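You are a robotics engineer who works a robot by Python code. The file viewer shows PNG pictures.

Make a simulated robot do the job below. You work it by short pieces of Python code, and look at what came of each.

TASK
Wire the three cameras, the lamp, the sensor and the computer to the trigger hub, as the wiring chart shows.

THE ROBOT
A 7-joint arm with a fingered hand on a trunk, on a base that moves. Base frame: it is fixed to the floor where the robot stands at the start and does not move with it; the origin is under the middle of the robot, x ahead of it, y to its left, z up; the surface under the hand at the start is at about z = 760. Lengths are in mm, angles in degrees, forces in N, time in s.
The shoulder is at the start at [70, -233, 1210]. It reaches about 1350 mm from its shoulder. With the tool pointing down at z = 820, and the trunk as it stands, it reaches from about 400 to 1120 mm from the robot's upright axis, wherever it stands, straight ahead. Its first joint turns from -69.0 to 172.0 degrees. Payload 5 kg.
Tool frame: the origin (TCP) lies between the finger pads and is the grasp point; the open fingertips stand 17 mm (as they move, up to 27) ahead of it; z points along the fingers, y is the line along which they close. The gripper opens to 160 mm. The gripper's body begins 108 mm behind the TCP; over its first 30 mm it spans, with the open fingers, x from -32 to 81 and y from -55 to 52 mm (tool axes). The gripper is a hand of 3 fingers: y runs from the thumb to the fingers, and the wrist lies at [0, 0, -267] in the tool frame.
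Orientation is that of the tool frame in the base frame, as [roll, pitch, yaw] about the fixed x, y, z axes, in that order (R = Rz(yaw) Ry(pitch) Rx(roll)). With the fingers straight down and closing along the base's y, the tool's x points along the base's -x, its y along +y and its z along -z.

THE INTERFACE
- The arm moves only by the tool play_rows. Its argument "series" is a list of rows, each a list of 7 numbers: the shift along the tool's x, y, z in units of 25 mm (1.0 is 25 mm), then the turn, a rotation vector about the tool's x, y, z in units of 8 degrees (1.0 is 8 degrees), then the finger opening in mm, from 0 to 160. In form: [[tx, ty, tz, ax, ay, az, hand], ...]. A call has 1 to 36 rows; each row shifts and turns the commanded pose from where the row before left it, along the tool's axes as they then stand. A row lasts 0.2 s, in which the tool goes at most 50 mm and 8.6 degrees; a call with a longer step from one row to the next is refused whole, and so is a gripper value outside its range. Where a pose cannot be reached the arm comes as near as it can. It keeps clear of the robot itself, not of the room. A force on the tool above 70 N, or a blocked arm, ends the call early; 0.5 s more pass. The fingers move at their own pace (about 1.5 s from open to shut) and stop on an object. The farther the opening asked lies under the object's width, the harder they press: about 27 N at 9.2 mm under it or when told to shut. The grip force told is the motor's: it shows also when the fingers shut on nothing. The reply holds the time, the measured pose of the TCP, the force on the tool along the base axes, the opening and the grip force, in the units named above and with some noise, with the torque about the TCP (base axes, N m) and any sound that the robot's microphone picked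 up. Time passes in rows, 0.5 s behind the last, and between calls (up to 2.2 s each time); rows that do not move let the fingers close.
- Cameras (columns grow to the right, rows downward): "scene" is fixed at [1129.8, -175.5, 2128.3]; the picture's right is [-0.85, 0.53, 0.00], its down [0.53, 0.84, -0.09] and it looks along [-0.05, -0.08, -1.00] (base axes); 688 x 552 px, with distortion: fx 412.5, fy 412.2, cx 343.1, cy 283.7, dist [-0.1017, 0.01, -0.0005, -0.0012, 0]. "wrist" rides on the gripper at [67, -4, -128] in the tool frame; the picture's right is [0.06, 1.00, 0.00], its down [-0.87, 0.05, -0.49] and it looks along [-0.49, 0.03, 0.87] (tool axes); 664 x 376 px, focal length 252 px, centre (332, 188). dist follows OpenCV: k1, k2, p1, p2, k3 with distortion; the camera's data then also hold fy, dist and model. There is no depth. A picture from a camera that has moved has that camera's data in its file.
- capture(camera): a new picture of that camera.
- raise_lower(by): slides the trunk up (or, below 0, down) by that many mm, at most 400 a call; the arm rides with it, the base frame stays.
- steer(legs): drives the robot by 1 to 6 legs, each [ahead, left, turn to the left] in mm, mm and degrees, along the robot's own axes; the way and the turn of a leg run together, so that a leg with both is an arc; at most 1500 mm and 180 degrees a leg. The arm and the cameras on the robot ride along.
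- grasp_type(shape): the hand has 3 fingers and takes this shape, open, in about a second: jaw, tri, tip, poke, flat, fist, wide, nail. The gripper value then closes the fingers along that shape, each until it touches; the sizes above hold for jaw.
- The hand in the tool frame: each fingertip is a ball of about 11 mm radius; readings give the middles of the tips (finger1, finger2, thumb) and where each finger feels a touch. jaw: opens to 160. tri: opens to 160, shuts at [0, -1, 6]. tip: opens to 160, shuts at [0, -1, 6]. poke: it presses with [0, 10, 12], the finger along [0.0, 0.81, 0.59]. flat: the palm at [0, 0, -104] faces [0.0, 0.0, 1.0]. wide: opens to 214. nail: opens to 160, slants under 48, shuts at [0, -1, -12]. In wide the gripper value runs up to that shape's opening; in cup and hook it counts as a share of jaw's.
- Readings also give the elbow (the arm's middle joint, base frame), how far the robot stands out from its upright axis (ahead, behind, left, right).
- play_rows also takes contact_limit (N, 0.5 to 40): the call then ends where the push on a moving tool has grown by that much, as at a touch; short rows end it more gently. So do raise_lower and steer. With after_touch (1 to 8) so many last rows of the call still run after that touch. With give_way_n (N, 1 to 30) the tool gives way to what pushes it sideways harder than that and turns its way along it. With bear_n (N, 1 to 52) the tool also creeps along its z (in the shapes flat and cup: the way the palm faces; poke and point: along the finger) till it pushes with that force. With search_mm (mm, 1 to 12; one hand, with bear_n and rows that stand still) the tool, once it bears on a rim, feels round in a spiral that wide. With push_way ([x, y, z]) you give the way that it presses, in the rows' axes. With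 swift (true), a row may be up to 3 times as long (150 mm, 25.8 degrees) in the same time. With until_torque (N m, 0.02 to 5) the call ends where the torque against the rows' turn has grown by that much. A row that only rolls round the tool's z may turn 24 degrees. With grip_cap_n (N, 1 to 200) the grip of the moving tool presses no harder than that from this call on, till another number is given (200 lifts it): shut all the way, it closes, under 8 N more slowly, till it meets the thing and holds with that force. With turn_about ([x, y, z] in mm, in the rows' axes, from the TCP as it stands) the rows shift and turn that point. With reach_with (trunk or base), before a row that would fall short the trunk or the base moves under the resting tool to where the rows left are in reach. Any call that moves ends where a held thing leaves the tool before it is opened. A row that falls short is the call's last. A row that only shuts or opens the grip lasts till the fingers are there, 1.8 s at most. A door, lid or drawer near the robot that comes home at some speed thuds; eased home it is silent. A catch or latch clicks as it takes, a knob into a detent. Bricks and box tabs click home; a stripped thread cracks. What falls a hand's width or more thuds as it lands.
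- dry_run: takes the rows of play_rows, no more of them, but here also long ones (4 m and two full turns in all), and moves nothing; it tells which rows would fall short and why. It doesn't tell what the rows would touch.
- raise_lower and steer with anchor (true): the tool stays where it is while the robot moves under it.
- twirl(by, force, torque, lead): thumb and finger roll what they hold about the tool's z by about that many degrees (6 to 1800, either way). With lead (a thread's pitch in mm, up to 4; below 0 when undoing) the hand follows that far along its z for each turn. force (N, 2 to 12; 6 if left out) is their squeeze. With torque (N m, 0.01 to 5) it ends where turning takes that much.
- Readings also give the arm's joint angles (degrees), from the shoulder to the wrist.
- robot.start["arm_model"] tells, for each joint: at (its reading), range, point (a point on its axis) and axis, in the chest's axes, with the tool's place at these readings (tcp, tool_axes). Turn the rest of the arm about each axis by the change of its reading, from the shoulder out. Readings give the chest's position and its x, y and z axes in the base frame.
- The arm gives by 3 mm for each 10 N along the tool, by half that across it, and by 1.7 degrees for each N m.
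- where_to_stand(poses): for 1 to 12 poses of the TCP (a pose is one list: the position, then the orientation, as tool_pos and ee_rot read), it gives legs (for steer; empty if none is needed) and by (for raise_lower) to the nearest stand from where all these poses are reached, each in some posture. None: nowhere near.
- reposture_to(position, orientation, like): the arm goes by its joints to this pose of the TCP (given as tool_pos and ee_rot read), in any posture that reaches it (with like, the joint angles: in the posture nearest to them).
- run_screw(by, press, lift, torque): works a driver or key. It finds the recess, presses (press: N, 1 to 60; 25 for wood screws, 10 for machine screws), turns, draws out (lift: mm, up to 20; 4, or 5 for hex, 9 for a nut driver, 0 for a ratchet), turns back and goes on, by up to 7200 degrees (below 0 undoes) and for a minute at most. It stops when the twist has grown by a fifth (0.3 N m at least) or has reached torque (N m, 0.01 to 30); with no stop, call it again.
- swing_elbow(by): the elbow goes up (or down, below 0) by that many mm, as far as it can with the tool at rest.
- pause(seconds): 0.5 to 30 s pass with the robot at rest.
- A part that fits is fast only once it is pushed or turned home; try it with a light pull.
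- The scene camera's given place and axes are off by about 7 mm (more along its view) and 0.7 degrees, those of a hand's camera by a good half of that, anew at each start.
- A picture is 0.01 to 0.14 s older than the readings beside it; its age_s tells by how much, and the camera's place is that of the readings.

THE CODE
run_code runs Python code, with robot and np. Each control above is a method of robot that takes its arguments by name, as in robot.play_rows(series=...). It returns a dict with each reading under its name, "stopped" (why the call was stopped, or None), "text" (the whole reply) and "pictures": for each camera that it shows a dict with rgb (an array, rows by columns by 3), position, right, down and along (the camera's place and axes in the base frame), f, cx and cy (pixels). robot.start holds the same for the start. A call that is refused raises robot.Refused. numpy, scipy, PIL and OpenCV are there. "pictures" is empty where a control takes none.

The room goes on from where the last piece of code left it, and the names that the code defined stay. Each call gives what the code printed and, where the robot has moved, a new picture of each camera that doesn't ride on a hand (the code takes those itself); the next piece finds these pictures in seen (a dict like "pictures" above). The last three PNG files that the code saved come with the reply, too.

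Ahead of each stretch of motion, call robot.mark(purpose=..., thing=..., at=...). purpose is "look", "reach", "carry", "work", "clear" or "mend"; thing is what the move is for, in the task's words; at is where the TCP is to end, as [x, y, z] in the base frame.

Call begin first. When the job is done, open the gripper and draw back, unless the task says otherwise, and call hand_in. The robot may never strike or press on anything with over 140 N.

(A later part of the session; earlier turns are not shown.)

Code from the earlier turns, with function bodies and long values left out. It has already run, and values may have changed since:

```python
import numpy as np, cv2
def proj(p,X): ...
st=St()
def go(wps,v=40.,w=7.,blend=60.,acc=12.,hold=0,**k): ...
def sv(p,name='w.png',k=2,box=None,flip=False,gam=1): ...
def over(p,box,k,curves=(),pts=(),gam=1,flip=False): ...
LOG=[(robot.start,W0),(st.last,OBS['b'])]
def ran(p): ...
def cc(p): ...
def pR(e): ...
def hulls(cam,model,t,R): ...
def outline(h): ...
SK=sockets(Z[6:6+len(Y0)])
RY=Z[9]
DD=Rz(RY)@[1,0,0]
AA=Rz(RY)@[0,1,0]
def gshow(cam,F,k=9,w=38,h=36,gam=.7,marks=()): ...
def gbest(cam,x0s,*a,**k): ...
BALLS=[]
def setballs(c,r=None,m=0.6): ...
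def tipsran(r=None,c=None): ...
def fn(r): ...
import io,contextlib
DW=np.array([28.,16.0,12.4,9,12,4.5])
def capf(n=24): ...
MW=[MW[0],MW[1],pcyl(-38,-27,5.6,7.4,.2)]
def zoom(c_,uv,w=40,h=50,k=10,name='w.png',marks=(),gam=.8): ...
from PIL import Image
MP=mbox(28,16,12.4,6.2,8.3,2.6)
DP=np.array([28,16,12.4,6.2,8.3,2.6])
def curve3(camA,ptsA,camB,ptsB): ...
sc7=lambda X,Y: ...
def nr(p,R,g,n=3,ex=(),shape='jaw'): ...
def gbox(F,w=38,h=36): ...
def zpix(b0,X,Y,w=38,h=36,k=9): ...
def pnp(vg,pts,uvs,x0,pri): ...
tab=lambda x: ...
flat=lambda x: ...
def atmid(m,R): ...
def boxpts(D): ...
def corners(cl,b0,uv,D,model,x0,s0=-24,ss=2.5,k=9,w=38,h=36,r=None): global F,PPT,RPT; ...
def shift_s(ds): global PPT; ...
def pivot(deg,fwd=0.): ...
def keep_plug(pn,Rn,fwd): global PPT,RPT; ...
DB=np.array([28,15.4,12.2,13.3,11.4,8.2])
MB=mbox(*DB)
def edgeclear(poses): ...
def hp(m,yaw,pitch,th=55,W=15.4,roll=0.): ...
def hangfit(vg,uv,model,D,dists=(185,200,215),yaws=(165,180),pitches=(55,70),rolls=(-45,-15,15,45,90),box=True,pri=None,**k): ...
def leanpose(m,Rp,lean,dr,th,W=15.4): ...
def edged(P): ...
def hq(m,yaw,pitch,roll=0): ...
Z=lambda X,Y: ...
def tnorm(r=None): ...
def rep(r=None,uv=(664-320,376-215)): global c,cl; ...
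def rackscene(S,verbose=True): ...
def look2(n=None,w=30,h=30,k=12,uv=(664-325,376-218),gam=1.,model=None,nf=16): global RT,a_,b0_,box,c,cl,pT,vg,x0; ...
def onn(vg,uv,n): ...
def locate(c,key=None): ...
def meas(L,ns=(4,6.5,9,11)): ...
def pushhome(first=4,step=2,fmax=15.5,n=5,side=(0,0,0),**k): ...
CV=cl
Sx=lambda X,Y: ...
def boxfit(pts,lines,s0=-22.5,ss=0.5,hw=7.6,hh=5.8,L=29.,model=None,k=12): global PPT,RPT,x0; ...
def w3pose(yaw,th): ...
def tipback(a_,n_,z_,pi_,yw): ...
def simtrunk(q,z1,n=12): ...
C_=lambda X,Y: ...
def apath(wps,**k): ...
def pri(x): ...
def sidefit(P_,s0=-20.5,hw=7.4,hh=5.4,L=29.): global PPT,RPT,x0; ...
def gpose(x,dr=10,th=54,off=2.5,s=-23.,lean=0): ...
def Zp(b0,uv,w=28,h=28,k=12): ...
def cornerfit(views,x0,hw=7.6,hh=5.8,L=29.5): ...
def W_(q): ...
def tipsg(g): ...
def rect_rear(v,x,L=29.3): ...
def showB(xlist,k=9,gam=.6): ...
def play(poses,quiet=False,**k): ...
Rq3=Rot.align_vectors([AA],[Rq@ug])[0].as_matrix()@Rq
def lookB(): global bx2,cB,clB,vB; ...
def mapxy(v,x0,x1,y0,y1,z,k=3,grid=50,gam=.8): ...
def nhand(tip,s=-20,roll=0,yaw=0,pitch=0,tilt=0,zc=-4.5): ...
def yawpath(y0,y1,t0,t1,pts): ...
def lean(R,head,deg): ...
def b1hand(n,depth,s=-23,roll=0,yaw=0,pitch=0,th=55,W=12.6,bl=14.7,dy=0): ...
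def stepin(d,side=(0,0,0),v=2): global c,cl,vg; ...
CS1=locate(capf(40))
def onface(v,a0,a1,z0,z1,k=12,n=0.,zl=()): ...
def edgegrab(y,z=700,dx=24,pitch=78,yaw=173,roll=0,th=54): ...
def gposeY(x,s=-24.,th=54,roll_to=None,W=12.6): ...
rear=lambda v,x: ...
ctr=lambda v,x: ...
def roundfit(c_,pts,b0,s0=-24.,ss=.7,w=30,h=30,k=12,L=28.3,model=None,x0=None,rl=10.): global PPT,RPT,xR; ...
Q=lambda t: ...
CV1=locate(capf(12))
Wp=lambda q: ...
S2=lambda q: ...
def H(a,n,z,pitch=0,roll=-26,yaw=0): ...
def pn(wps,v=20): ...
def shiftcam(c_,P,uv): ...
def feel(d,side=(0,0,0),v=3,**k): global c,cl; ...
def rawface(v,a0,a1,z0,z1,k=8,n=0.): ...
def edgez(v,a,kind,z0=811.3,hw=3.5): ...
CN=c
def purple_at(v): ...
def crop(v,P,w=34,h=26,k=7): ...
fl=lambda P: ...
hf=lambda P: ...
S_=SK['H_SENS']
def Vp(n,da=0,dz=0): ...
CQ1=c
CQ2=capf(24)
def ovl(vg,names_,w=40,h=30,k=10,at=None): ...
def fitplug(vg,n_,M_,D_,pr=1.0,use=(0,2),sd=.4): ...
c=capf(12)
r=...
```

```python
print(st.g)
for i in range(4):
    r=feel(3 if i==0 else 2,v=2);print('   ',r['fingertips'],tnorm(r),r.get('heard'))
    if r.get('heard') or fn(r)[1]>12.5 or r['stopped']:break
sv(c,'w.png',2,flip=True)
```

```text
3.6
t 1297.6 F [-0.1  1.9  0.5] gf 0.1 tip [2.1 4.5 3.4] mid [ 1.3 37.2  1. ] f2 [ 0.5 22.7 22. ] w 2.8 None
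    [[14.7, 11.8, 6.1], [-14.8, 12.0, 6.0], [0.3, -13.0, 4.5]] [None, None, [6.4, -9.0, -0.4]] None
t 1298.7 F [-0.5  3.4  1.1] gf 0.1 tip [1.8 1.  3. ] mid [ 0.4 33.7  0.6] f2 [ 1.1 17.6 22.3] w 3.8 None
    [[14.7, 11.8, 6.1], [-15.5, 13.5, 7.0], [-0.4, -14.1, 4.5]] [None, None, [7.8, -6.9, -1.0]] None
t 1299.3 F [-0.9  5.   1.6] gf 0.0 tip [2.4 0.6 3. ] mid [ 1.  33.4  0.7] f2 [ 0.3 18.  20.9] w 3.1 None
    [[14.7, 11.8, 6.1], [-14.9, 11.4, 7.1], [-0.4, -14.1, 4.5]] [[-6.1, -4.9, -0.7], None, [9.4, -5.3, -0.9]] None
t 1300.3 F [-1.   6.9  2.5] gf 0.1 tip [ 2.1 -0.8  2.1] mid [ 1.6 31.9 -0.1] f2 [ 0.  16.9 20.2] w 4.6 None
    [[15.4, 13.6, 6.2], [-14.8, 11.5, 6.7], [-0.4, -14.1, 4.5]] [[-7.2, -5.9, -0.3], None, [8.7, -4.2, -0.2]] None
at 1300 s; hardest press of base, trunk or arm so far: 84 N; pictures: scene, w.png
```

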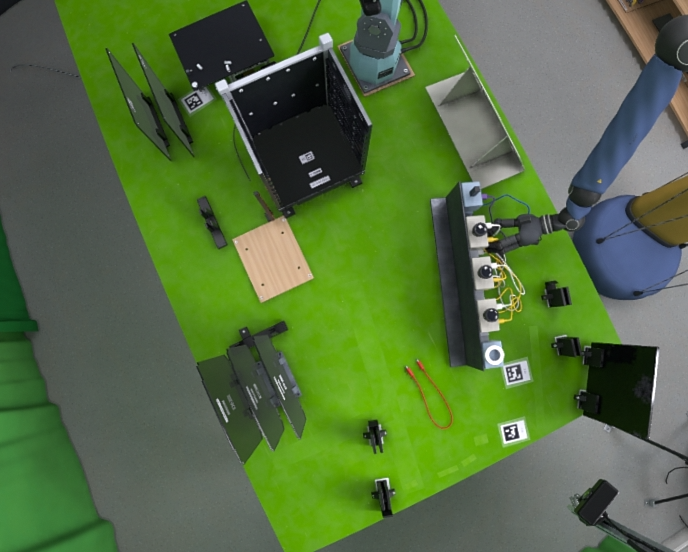

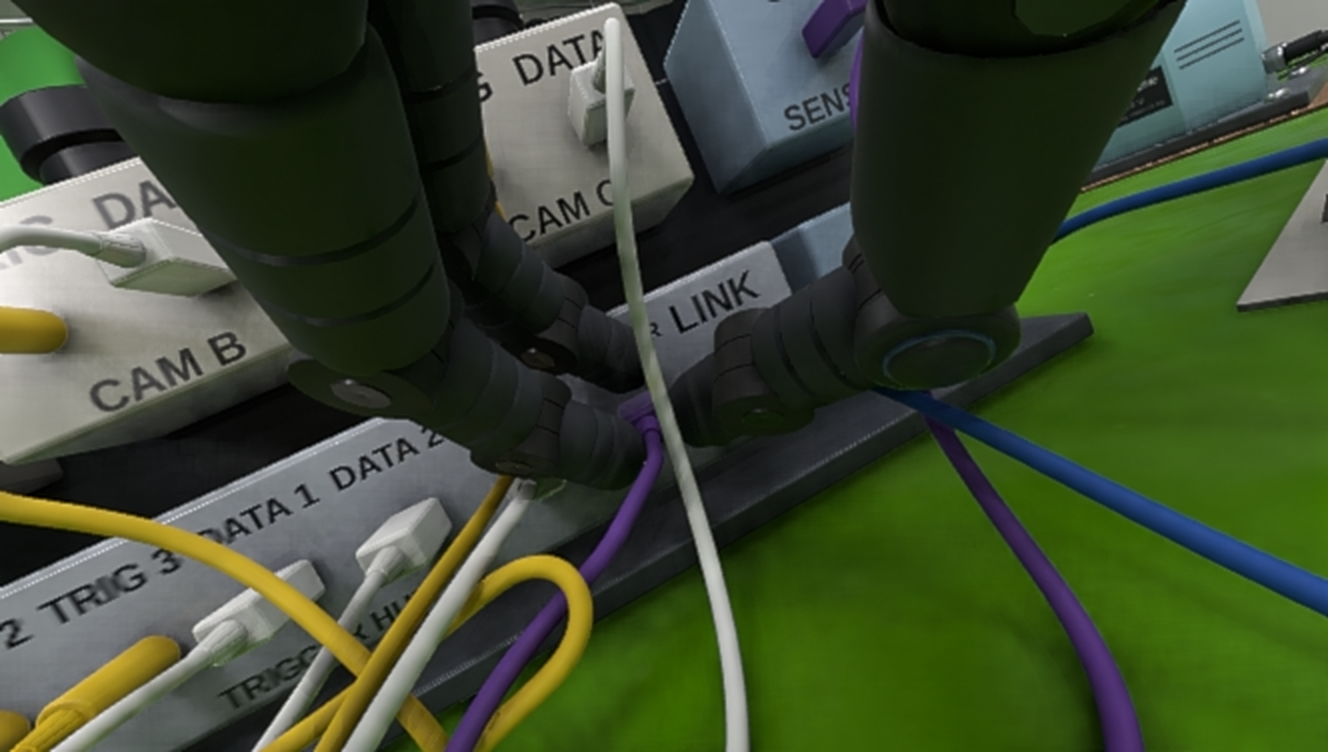

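```python
for i in range(4):
    f=fn(r);r=feel(2,side=AA*f[0]*.3+[0,0,max(0,f[2]-1.5)*.3],v=2);print('   ',r['fingertips'],tnorm(r),r.get('heard'))
    if r.get('heard') or fn(r)[1]>12.5 or r['stopped'] or r['width']>11:break
sv(c,'w.png',2,flip=True)
```

```text
t 1301.6 F [0.1 9.4 1.2] gf 0.0 tip [ 1.1 -1.9  3.2] mid [ 0.5 30.8  1.1] f2 [ 1.3 15.  22.2] w 4.4 None
    [[15.4, 13.6, 6.2], [-14.6, 14.0, 7.0], [-0.4, -14.1, 4.5]] [[-6.7, -5.9, -0.6], None, [9.3, -4.3, -1.1]] None
t 1302.6 F [-1.3 12.5  1.1] gf 0.0 tip [ 1.5 -2.3  3.5] mid [ 0.2 30.7  1.4] f2 [-1.  15.2 22.2] w 2.9 None
    [[15.0, 12.2, 5.6], [-15.4, 11.4, 6.5], [-0.4, -14.1, 4.5]] [[-5.4, -6.0, -0.8], None, [8.6, -3.1, -1.3]] None
at 1303 s; hardest press of base, trunk or arm so far: 84 N; pictures: scene, w.png
```

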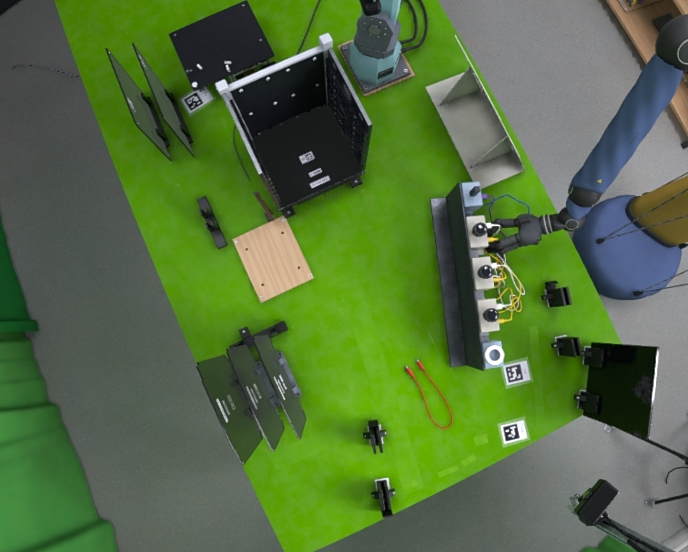

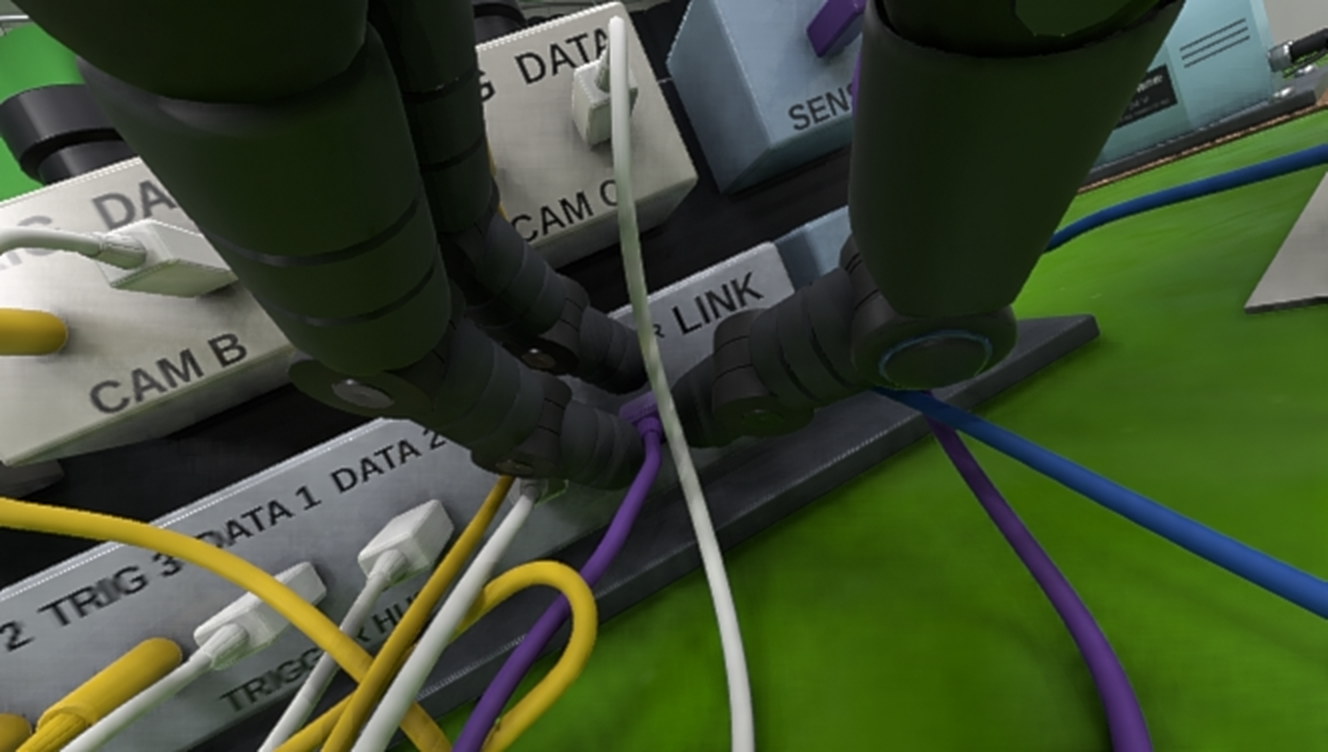

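```python
f=fn(r);r=feel(1.4,side=AA*f[0]*.5,v=2);print('   ',r['fingertips'],tnorm(r),r.get('heard'))
CP1=capf(16);vg=cc(CP1);u=proj(vg,S_-DD*20)[0];zoom(vg,u,w=36,h=30,k=14,name='z.png')
```

```text
t 1303.4 F [ 0.4 14.6  0.8] gf 0.1 tip [ 2.4 -3.3  3.8] mid [ 1.  29.7  1.7] f2 [ 0.9 14.9 23. ] w 4.5 None
    [[15.0, 12.2, 5.6], [-14.9, 12.4, 5.7], [-0.4, -14.1, 4.5]] [[-5.8, -5.4, 0.6], None, [9.9, -3.9, -1.3]] None
at 1303 s; hardest press of base, trunk or arm so far: 84 N; pictures: scene, z.png
```

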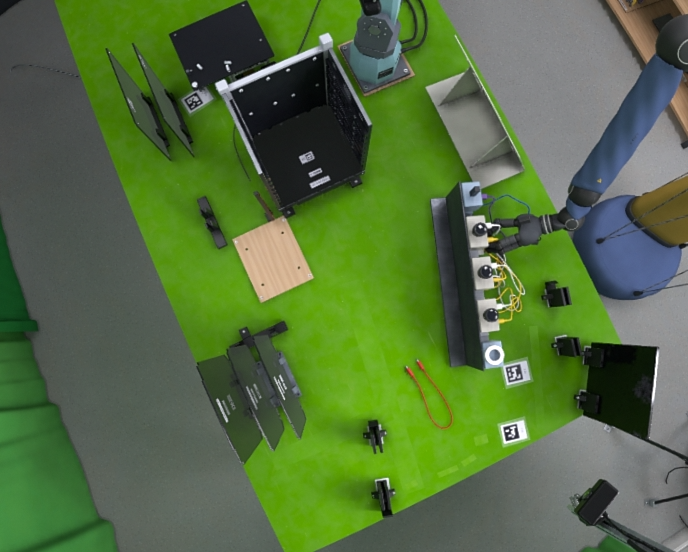

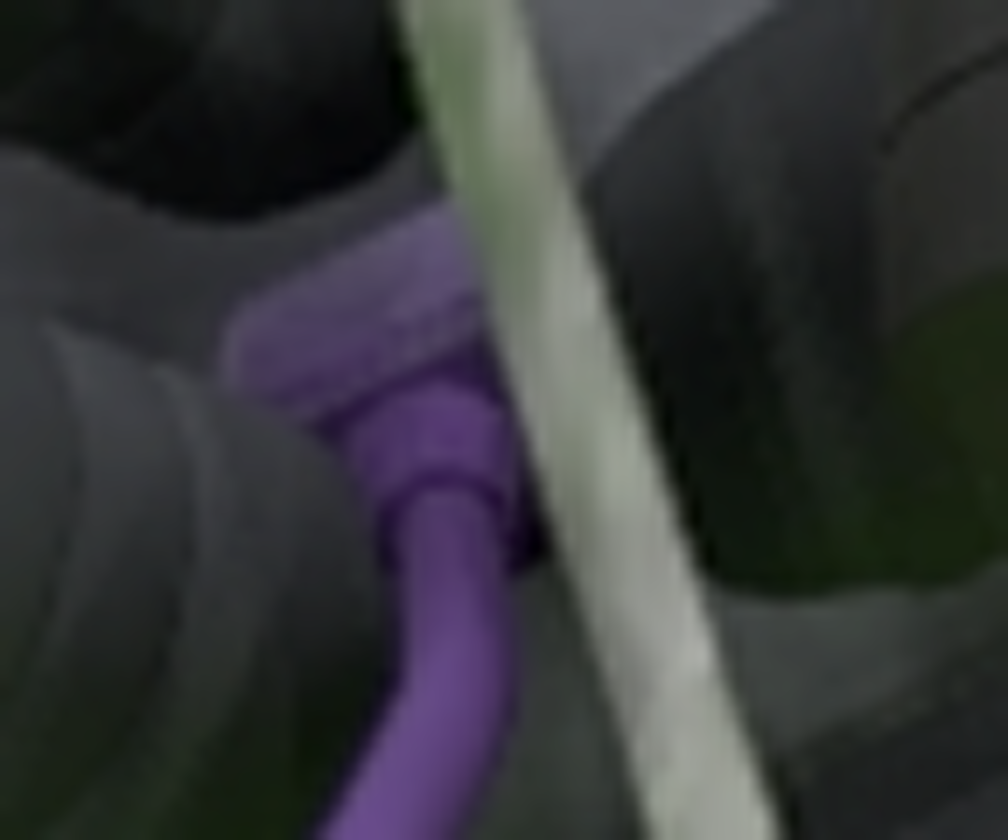

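```python
robot.mark(purpose='clear',thing='purple plug in HUB SENSOR',at=Vp(128,8,35).round().tolist())
r=go([(st.p-DD*12,None,3.6),(Vp(45,2,0),Rq3,16),(Vp(60,3,6),Rq3,22)],v=8,acc=6,hold=2,blend=4)
CQ3=capf(24);sv(CQ3,'w.png',2,flip=True);print(fn(r),tnorm(r))
vg=cc(CQ3);setballs(CQ3)
F1=fitplug(vg,'H_SENS',MP,DP);F2=fitplug(vg,'H_D2',MW,DW)
Image.fromarray(np.hstack([gshow(vg,F1,w=24,h=24,k=8),gshow(vg,F2,w=24,h=24,k=8)])).save('f.png')
```

```text
t 1305.1 pos [566.1, -145.9, 826.9] rot [140.0, 44.3, 106.7] F [-0.1, -0.1, -0.1] M [0.01, -0.01, 0.04] w 22.6 gf 0.1 stop None
[-0.1   0.16  0.1 ] [None, None, None]
H_SENS sc 38 [ 1.1  0.6 -1.5] [-5.2  2.5 -0.9] rear [ 3.7 28.4 -0.3] [0.33 0.33 0.23 0.63 0.51 0.85]
H_D2 sc 82 [-0.5  0.9 -0.5] [-4.6 -1.8  1.3] rear [ 1.8 28.8 -1.4] [0.36 0.12 0.08 0.33 0.22 0.46]
at 1305 s; hardest press of base, trunk or arm so far: 84 N; pictures: scene, w.png, f.png
```

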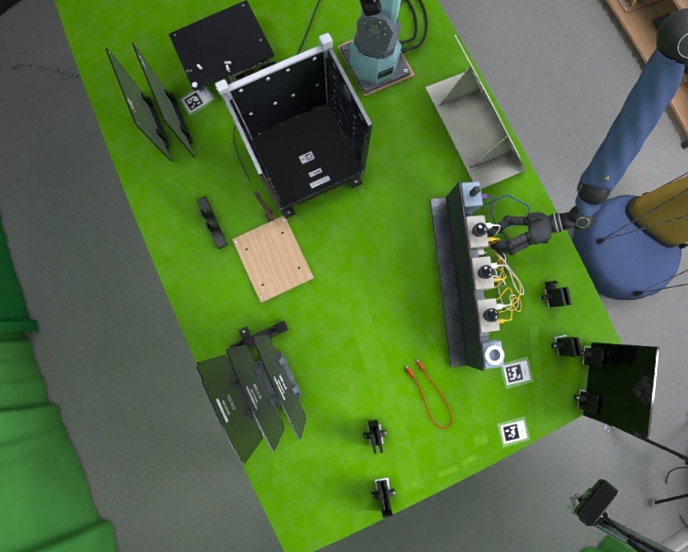

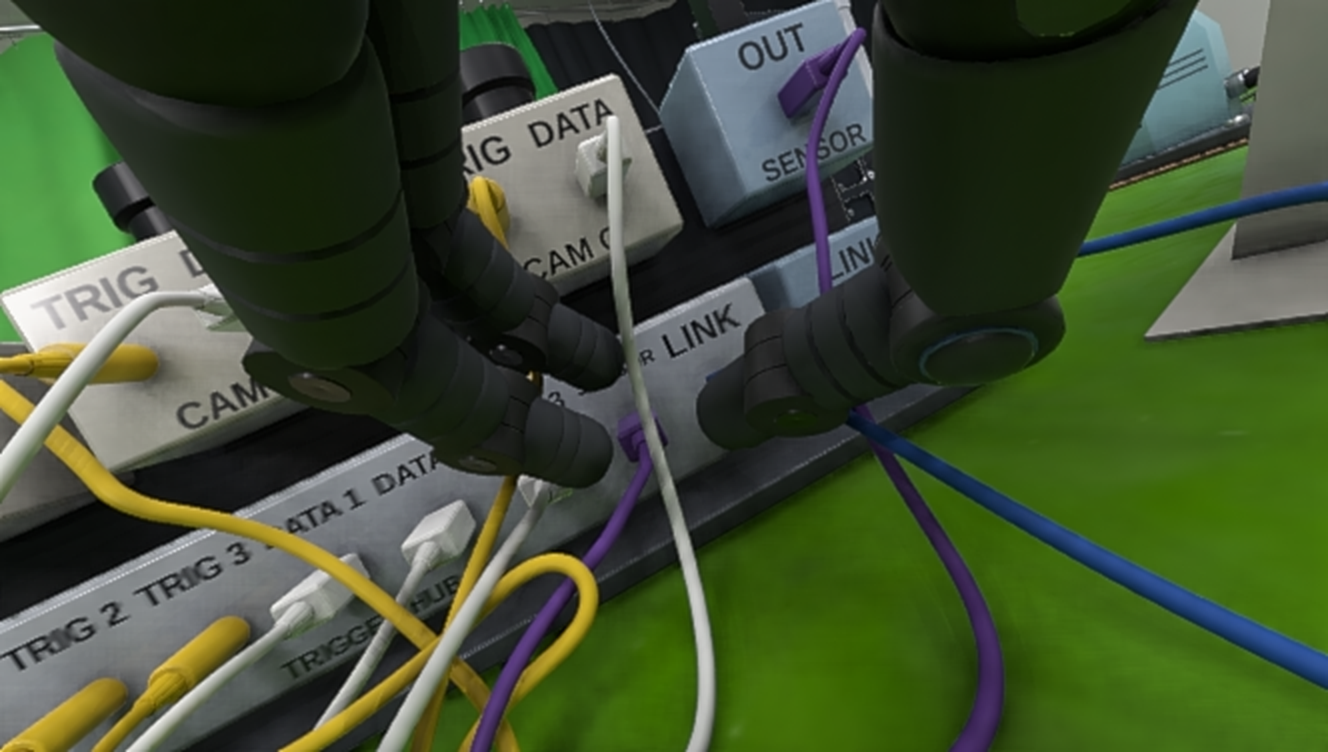

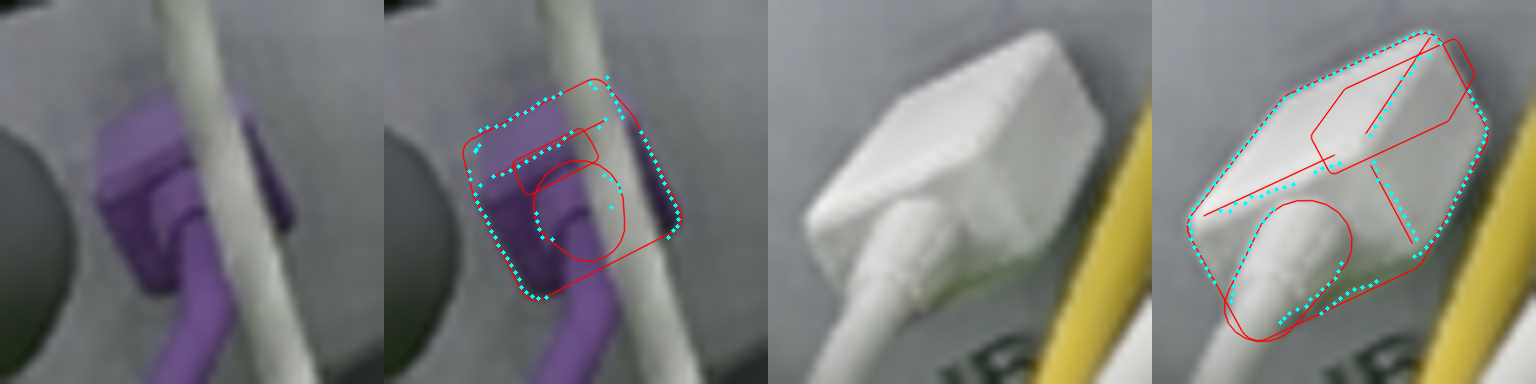

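```python
def cr(v,P,w=24,h=24,k=12): 
    vg=cc(v);return zoom(vg,proj(vg,P)[0],w=w,h=h,k=k,name=None,gam=.65)
Image.fromarray(np.vstack([np.hstack([cr(v,SK[n]-DD*20,k=10) for n in('H_D1','H_D2','H_SENS')]) for v in(CQ2,CQ3)])).save('f.png')
print(ran(np.array(CQ2['position'])),ran(np.array(CQ3['position'])))
```

```text
[-95.55 201.48 846.5 ] [-98.1  202.33 849.  ]
at 1305 s; hardest press of base, trunk or arm so far: 84 N; pictures: f.png
```

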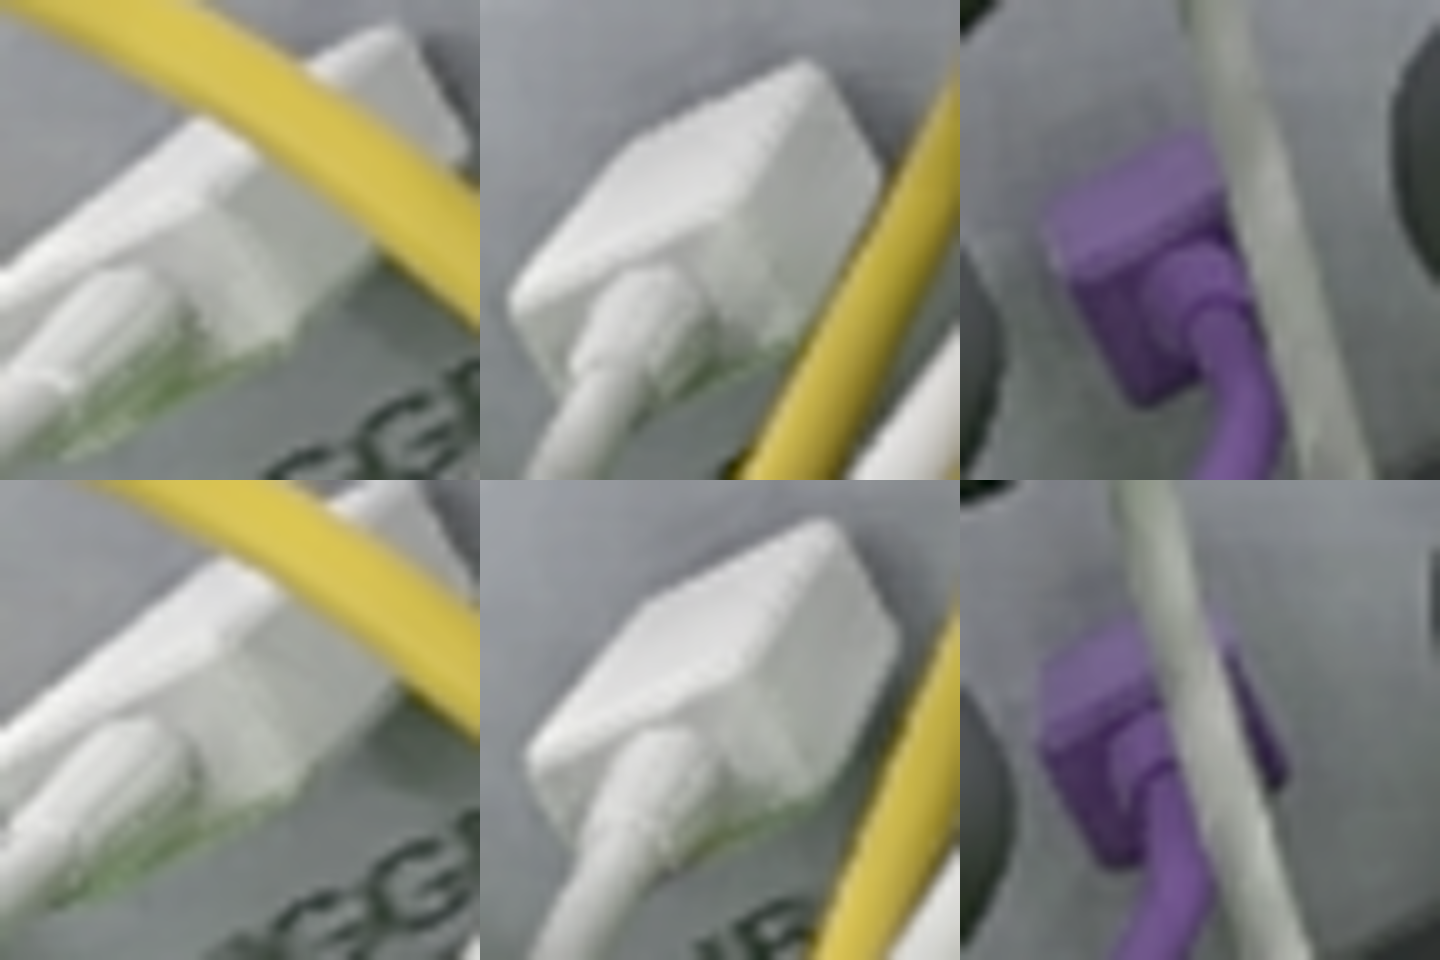

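```python
def fitq(v,n_,M_,D_,r_=None):
    vg=cc(v)
    try: setballs(v,r_) if r_ is not None else setballs(v)
    except Exception as e: pass
    x0=np.r_[SK[n_]-DD*1,RY,0,0]
    pri=lambda x:[(ran(x[:3])[1]-1)/2.,(x[3]-RY)/10,x[4]/10,x[5]/3]
    F=gbest(vg,[x0+np.r_[d,y,0,0] for d in ([0,0,0],[0,0,-2],AA*2,-AA*2,[0,0,2]) for y in (0,-5)],M_,D_,pri,box=True,use=(0,2),rngs=(4,3,2,1.5,1.2));return vg,F
ims=[]
for nm,v,r_ in [('L105',LOG[105][1],LOG[105][0]),('L115',LOG[115][1],LOG[115][0]),('L125',LOG[125][1],LOG[125][0]),('CV',CV,None),('CV1',CV1,None),('CS1',CS1,None),('CN',CN,None),('CQ1',CQ1,None)]:
    vg,F=fitq(v,'H_SENS',MP,DP,r_);x=F['x'];print(nm,'sc %.0f'%F['sc'],(ran(x[:3])-ran(SK['H_SENS'])).round(1),(x[3:]-[RY,0,0]).round(1),F['sd'])
    ims.append(gshow(vg,F,w=36,h=26,k=5))
Image.fromarray(np.vstack([np.hstack(ims[i:i+2]) for i in (0,2,4,6)])).save('f.png')
```

```text
L105 sc 64 [ 0.7 -4.1 -3.8] [-9.6 -1.5  1.1] [0.98 0.22 0.44 0.47 0.49 0.73]
L115 sc 74 [ 2.2 -3.9 -4.6] [-10.8  -2.4   1.5] [0.91 0.21 0.72 0.62 0.63 0.63]
L125 sc 109 [ 1.8 -1.9 -1.3] [-8.1  1.  -0.7] [0.71 0.1  0.17 0.49 0.23 0.36]
CV sc 19 [ 1.3 -0.8  4.1] [ -5.  -10.4  -1.7] [1.41 1.61 1.99 1.7  3.41 1.86]
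CV1 sc 41 [-1.5 -1.2 -1.5] [-1.2 -3.4 -2. ] [0.9  2.14 1.06 1.36 1.02 1.04]
x need at least one array to concatenate
x need at least one array to concatenate
x need at least one array to concatenate
x need at least one array to concatenate
x need at least one array to concatenate
x need at least one array to concatenate
x need at least one array to concatenate
x need at least one array to concatenate
x need at least one array to concatenate
x need at least one array to concatenate
Traceback (most recent call last):
  File "code702", line 10, in <module>
    vg,F=fitq(v,'H_SENS',MP,DP,r_);x=F['x'];print(nm,'sc %.0f'%F['sc'],(ran(x[:3])-ran(SK['H_SENS'])).round(1),(x[3:]-[RY,0,0]).round(1),F['sd'])
         ~~~~^^^^^^^^^^^^^^^^^^^^^
  File "code702", line 7, in fitq
    F=gbest(vg,[x0+np.r_[d,y,0,0] for d in ([0,0,0],[0,0,-2],AA*2,-AA*2,[0,0,2]) for y in (0,-5)],M_,D_,pri,box=True,use=(0,2),rngs=(4,3,2,1.5,1.2));return vg,F
  File "code54", line 68, in gbest
    return max(Fs,key=lambda F:F['sc'])
ValueError: max() iterable argument is empty
at 1305 s; hardest press of base, trunk or arm so far: 84 N; pictures: none, as the robot has not moved
```

```python
import linecache
ks=[k for k in linecache.cache if k.startswith('code')]
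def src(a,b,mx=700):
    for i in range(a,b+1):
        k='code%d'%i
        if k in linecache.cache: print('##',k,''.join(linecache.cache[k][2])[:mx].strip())
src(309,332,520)
```

```text
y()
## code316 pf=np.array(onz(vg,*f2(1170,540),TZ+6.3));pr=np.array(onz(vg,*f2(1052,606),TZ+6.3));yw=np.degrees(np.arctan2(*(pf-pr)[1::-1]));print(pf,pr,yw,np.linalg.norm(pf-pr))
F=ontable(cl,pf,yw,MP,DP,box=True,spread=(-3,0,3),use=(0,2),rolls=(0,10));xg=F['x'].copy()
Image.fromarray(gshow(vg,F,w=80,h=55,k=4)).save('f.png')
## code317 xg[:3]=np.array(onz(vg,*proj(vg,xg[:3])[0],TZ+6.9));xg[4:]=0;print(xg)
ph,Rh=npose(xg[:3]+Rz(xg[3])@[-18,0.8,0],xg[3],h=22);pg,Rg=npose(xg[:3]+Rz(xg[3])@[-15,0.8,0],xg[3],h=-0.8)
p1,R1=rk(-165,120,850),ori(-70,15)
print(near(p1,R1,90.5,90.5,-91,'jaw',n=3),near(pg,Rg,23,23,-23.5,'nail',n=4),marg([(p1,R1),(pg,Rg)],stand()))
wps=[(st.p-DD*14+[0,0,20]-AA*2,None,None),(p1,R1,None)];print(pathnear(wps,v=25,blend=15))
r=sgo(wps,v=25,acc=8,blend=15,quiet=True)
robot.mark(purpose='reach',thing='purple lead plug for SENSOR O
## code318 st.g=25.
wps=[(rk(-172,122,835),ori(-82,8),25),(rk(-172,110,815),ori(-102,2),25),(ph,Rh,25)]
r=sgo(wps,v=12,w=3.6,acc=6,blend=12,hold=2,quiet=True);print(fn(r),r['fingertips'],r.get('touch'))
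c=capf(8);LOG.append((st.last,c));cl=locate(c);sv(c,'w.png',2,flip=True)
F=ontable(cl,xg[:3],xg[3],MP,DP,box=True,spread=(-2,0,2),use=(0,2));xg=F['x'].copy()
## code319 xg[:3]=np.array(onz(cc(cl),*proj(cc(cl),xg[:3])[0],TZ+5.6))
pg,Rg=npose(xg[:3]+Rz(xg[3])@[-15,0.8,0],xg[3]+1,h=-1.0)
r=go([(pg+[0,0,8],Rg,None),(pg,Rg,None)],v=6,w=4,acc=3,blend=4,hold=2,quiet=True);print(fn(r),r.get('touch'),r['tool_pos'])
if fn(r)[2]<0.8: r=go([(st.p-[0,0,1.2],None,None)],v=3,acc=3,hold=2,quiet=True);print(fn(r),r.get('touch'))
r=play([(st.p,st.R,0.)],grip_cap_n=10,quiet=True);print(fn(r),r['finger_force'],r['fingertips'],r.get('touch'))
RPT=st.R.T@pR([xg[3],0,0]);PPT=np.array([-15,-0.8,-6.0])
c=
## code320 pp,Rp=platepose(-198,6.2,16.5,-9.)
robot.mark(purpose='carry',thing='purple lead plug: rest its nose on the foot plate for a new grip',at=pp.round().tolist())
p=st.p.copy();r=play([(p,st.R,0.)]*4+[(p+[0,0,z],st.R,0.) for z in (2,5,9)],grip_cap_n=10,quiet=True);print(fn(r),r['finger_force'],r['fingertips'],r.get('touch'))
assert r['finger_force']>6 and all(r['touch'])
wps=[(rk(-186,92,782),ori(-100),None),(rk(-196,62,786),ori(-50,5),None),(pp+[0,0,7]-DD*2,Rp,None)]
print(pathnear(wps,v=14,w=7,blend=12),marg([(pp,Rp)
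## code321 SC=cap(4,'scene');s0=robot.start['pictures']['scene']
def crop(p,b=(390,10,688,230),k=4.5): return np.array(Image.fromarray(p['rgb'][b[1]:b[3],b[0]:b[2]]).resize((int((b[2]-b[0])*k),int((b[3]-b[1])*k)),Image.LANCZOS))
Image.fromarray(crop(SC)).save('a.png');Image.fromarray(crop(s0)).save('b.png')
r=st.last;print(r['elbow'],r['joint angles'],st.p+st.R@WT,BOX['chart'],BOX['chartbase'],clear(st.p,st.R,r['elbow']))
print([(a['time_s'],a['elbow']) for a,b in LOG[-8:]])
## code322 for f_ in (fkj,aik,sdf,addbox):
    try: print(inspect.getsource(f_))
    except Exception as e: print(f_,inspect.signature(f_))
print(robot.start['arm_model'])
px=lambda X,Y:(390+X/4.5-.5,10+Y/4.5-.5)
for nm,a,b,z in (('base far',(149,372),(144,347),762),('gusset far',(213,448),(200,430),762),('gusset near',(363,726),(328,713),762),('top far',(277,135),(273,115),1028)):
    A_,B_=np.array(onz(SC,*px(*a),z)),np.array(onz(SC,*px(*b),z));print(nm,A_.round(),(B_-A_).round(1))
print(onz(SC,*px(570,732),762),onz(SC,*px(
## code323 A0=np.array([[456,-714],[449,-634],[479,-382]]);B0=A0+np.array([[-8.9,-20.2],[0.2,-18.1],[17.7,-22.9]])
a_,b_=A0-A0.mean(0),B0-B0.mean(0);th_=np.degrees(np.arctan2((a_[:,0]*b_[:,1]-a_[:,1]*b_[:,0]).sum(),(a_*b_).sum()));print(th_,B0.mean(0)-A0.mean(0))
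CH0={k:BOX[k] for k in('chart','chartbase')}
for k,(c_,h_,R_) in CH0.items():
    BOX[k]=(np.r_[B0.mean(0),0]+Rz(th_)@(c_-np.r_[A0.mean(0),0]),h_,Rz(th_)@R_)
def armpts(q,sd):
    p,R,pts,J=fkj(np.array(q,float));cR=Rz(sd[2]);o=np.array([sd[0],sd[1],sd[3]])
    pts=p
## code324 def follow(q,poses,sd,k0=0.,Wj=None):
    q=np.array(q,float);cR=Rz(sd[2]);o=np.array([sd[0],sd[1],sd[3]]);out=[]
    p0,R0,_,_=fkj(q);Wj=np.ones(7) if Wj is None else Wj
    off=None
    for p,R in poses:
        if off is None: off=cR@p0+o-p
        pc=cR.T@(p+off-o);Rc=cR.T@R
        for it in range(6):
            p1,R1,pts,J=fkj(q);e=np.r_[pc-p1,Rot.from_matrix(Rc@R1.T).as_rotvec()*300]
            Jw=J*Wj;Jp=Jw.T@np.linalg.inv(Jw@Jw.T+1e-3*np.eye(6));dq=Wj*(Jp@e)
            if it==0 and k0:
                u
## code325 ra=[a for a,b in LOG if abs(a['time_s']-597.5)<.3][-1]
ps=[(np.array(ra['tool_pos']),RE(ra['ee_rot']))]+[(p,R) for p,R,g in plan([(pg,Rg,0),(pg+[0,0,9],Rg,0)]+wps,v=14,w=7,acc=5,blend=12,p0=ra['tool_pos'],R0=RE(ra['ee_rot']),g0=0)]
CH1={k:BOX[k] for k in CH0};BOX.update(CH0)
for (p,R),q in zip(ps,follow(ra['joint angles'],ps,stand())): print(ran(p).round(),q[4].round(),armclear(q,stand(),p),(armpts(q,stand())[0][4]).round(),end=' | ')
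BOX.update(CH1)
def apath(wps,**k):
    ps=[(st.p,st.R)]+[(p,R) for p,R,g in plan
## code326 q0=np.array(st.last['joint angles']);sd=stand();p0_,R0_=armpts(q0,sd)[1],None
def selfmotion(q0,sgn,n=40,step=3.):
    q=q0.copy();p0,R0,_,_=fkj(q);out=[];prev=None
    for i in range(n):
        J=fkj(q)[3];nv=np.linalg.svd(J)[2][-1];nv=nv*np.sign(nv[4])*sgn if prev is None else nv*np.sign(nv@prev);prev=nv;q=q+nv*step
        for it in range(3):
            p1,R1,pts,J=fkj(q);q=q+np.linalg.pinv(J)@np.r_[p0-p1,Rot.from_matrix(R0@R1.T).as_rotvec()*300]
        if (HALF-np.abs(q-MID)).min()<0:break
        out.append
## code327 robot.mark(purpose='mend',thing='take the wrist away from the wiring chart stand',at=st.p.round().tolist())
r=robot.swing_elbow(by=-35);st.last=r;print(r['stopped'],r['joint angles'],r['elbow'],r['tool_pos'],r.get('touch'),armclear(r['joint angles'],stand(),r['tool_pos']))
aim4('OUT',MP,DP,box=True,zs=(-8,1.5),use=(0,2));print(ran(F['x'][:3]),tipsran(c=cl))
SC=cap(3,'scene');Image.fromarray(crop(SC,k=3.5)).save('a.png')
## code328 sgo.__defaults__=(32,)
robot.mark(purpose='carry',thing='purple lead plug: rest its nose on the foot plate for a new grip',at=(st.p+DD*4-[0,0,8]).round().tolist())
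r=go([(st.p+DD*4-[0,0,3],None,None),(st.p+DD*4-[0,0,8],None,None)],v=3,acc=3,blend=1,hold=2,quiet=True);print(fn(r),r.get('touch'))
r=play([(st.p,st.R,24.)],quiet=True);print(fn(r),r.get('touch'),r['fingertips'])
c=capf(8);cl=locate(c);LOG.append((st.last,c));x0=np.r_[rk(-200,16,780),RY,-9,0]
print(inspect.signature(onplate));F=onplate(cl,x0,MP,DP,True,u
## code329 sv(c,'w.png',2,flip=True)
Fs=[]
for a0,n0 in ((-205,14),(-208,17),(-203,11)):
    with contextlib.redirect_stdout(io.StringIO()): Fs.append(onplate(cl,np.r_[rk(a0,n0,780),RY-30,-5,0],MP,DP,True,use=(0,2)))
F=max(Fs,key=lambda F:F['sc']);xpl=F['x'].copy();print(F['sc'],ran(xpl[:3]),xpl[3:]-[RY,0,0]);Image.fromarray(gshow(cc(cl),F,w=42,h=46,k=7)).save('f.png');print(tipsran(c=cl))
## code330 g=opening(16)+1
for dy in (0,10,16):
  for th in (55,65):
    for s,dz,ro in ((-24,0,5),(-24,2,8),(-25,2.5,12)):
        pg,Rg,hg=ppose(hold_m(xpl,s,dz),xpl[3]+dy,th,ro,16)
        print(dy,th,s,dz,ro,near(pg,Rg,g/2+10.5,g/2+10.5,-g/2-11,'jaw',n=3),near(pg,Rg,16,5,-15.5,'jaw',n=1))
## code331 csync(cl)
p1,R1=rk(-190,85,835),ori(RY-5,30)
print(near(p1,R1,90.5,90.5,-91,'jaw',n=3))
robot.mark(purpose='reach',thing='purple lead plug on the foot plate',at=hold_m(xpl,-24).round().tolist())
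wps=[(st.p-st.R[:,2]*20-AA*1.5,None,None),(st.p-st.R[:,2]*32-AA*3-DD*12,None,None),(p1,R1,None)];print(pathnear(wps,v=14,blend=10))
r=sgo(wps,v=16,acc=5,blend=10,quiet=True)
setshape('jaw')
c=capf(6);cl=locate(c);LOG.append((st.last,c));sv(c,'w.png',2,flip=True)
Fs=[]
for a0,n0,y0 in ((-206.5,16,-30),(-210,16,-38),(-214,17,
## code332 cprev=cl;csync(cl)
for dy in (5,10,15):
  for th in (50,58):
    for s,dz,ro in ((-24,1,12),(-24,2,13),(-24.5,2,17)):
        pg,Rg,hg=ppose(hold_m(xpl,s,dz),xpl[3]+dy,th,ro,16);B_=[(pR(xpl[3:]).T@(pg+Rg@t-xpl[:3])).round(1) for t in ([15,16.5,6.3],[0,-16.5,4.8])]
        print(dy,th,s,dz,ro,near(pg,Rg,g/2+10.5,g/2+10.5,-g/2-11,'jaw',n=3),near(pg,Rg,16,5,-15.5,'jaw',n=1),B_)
at 1305 s; hardest press of base, trunk or arm so far: 84 N; pictures: none, as the robot has not moved
```

```python
def fitq(v,n_,M_,D_):
    vg=cc(v);BALLS.clear();BALLS.append((np.array([0,0,-1000.]),1.))
    x0=np.r_[SK[n_]-DD*1,RY,0,0]
    pri=lambda x:[(ran(x[:3])[1]-1)/2.,(x[3]-RY)/10,x[4]/10,x[5]/2]
    with contextlib.redirect_stdout(io.StringIO()):
        F=gbest(vg,[x0+np.r_[d,y,0,0] for d in ([0,0,0],[0,0,-2],AA*1.5,-AA*1.5) for y in (0,-5)],M_,D_,pri,box=True,use=(0,2),rngs=(4,3,2,1.5,1.2))
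    return vg,F
jobs=[('H_D2',MW,DW,['CB','CB2','CS1','CN','CQ1','CQ2']),('H_D3',MW,DW,['CB','CB2','CS1','CQ1']),('H_D1',MW,DW,['CN','CQ1']),('H_LINK',MB,DB,['CN','CQ1']),('H_SENS',MP,DP,['CS1','CN','CQ1']),('OUT',MP,DP,['CQ1','CQ2','CQ3'])]
ims=[]
for n_,M_,D_,L in jobs:
    for nm in L:
        try:
            vg,F=fitq(globals()[nm],n_,M_,D_);x=F['x'];print(n_,nm,'sc %.0f'%F['sc'],(ran(x[:3])-ran(SK[n_])).round(1),(x[3:]-[RY,0,0]).round(1),F['sd'][3:5])
            ims.append(gshow(vg,F,w=24,h=24,k=4))
        except Exception as e: print(n_,nm,'fail');ims.append(np.zeros((192,384,3),np.uint8))
Image.fromarray(np.vstack([np.hstack(ims[i:i+4]) for i in range(0,20,4)])).save('f.png')
```

```text
H_D2 CB sc 53 [ 0.3  1.6 -0.3] [-2.9 -2.4  1.2] [0.44 0.93]
H_D2 CB2 sc 54 [ 0.4  1.2 -0.5] [-3.3 -2.   1.7] [0.42 0.89]
H_D2 CS1 sc 55 [-0.7 -1.6 -1. ] [-3.3 -3.2  0.5] [0.37 2.03]
H_D2 CN sc 67 [-0.6  1.3  0.7] [-5.  -0.1 -1.3] [0.78 0.8 ]
H_D2 CQ1 sc 53 [ 0.5 -2.1 -0.7] [-2.9 -0.6  1. ] [0.44 0.44]
H_D2 CQ2 sc 81 [-0.   2.9 -1.5] [-5.7 -2.6  4.6] [0.36 0.22]
H_D3 CB sc 58 [ 0.7 -0.2 -2.3] [-7.3  1.5 -1.3] [0.36 0.88]
H_D3 CB2 sc 60 [ 0.2 -1.1 -0.8] [-3.3 -0.2 -0.6] [0.32 0.82]
H_D3 CS1 sc 54 [-1.4 -1.3  0.1] [-3.2  0.6 -0.2] [0.38 1.62]
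H_D3 CQ1 sc 49 [ 0.1 -1.1  0. ] [-2.8 -0.  -2.2] [0.39 0.42]
H_D1 CN sc 61 [-1.8  1.2  0.1] [-3.5  2.4 -1.8] [0.82 0.92]
H_D1 CQ1 sc 56 [ 1.4 -4.  -1. ] [-5.8  0.   2.9] [0.6  0.34]
H_LINK CN sc 50 [-2.7 -1.9 -1.3] [ 0.7  0.6 -3.3] [1.6  1.02]
H_LINK CQ1 sc 29 [-0.1 -0.2 -0.1] [ 0.7 -2.4  0.8] [0.66 0.63]
H_SENS CS1 sc 39 [1.1 5.2 7.5] [-2.9  8.   0. ] [0.62 1.97]
H_SENS CN sc 48 [-3.6 -1.2 -2. ] [-5.7 -0.2 -2. ] [1.2  0.92]
H_SENS CQ1 sc 31 [ 0.2  0.8 -0.3] [-3.1 -3.   1.2] [0.49 0.61]
OUT CQ1 sc 33 [0.5 0.4 0.1] [ 0.5 -2.6 -4.4] [1.02 0.48]
OUT CQ2 sc 63 [ 1.3  2.5 -2.4] [-5.4 -1.5  0.6] [0.46 0.28]
OUT CQ3 sc 60 [ 0.8  3.9 -2.5] [-5.7 -1.4  2.3] [0.48 0.29]
at 1305 s; hardest press of base, trunk or arm so far: 84 N; pictures: f.png
```

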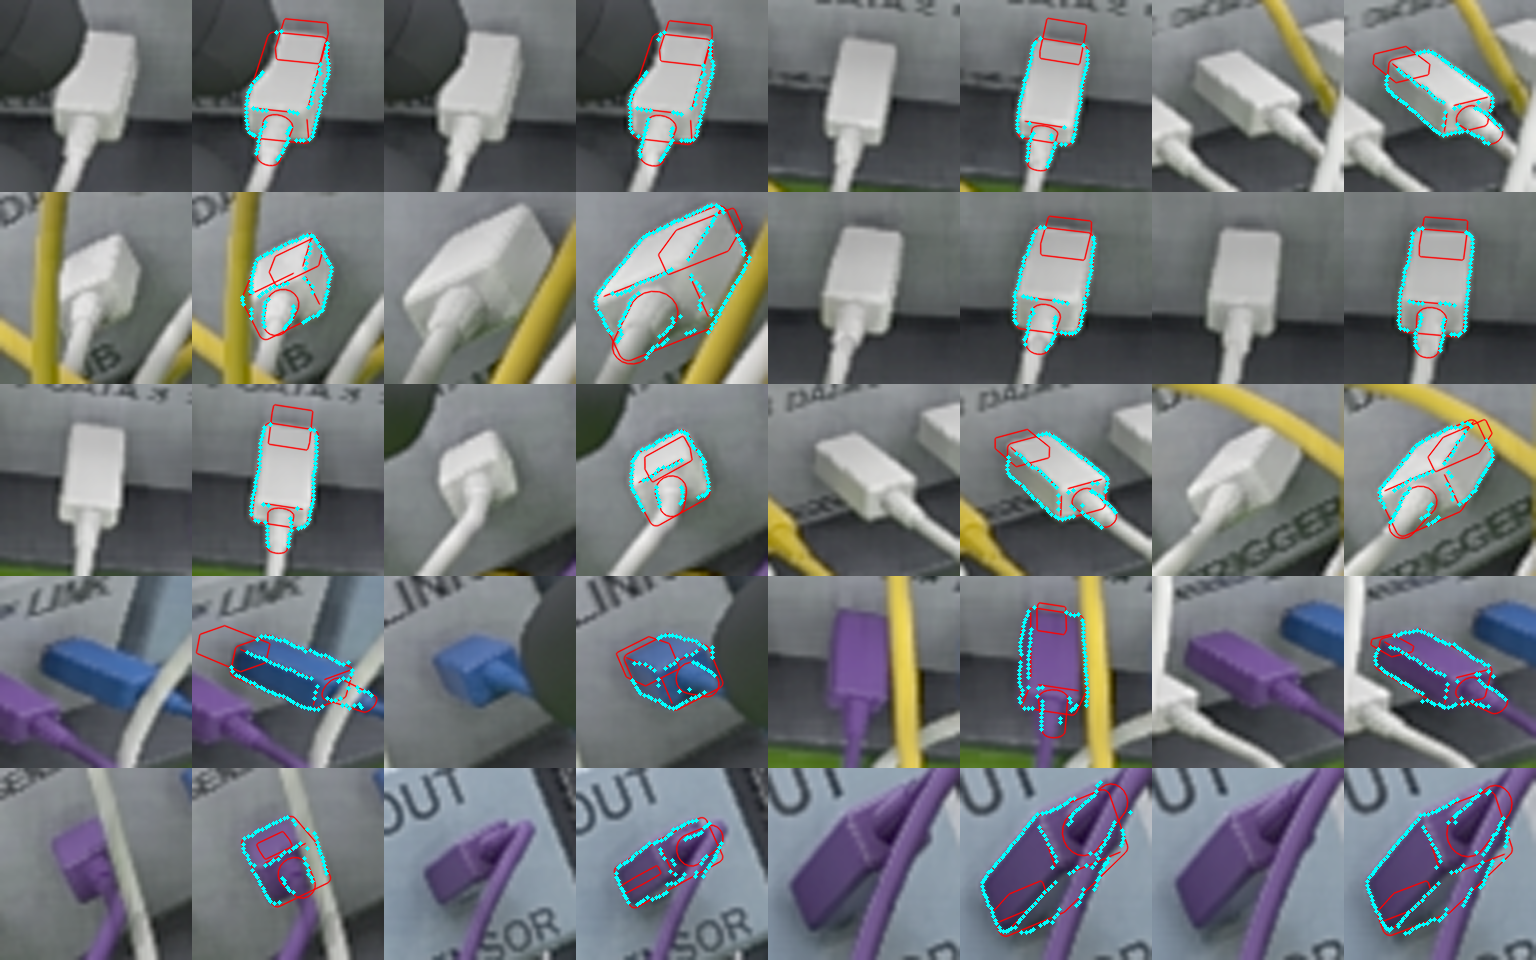

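```python
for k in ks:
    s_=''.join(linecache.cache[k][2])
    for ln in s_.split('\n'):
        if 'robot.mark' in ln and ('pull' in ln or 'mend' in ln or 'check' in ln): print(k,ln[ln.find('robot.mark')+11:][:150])
print([(i,r_['time_s'],r_.get('heard')) for i,(r_,v) in enumerate(LOG) if r_.get('heard')])
```

```text
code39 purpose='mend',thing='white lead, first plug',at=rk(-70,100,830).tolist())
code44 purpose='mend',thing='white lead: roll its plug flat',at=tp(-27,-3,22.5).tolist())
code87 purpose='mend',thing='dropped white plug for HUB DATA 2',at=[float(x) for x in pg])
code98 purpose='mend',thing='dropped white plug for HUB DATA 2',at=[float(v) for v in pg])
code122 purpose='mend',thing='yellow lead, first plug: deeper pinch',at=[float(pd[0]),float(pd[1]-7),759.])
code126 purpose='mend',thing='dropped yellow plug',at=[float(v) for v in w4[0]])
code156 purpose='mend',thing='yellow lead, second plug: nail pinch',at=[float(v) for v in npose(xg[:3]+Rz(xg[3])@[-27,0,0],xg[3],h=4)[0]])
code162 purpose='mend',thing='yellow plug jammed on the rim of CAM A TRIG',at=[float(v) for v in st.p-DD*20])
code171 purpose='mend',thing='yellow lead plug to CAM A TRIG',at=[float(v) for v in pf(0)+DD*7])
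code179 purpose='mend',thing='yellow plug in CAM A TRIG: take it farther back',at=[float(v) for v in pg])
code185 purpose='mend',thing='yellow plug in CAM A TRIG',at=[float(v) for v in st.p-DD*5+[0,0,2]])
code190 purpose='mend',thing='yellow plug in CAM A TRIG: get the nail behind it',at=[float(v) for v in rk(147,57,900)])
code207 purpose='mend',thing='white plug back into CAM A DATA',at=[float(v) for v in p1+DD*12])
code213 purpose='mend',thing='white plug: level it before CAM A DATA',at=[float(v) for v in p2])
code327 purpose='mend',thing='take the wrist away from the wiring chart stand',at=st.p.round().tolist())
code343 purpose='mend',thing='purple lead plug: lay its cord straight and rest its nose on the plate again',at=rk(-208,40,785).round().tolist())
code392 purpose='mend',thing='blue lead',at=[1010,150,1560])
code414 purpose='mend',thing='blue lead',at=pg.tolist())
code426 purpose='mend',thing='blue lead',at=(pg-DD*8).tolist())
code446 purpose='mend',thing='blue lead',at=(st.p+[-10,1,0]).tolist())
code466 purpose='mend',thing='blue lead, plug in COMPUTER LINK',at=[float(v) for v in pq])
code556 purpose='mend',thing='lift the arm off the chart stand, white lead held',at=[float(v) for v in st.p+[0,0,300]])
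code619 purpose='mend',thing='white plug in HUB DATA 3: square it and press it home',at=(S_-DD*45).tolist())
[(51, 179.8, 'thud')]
at 1305 s; hardest press of base, trunk or arm so far: 84 N; pictures: none, as the robot has not moved
```

```python
def ov3(v,n_,M_,yaws,w=24,h=22,k=8,pitch=0,off=(0,0,0),pr=.8):
    vg=cc(v);u=proj(vg,SK[n_]-DD*16)[0];u0=int(np.clip(u[0]-w,0,664-2*w));v0=int(np.clip(u[1]-h,0,376-2*h));b=(u0,v0,u0+2*w,v0+2*h)
    o=[over(vg,b,k,gam=.6)[::-1,::-1]]
    for y in yaws:
        hs=hulls(vg,M_,SK[n_]-DD*pr+AA*off[0]+[0,0,off[2]],pR([RY+y,pitch,0]));o.append(over(vg,b,k,[outline(hs[0]),outline(hs[2])],gam=.6)[::-1,::-1])
    return np.hstack(o)
Image.fromarray(np.vstack([ov3(CQ1,'OUT',MP,(0,-8),k=9),ov3(CQ2,'OUT',MP,(0,-8),k=9,off=(0.5,0,-2)),ov3(CN,'OUT',MP,(0,-8),k=9)])).save('f.png')
```

```text
at 1305 s; hardest press of base, trunk or arm so far: 84 N; pictures: f.png
```

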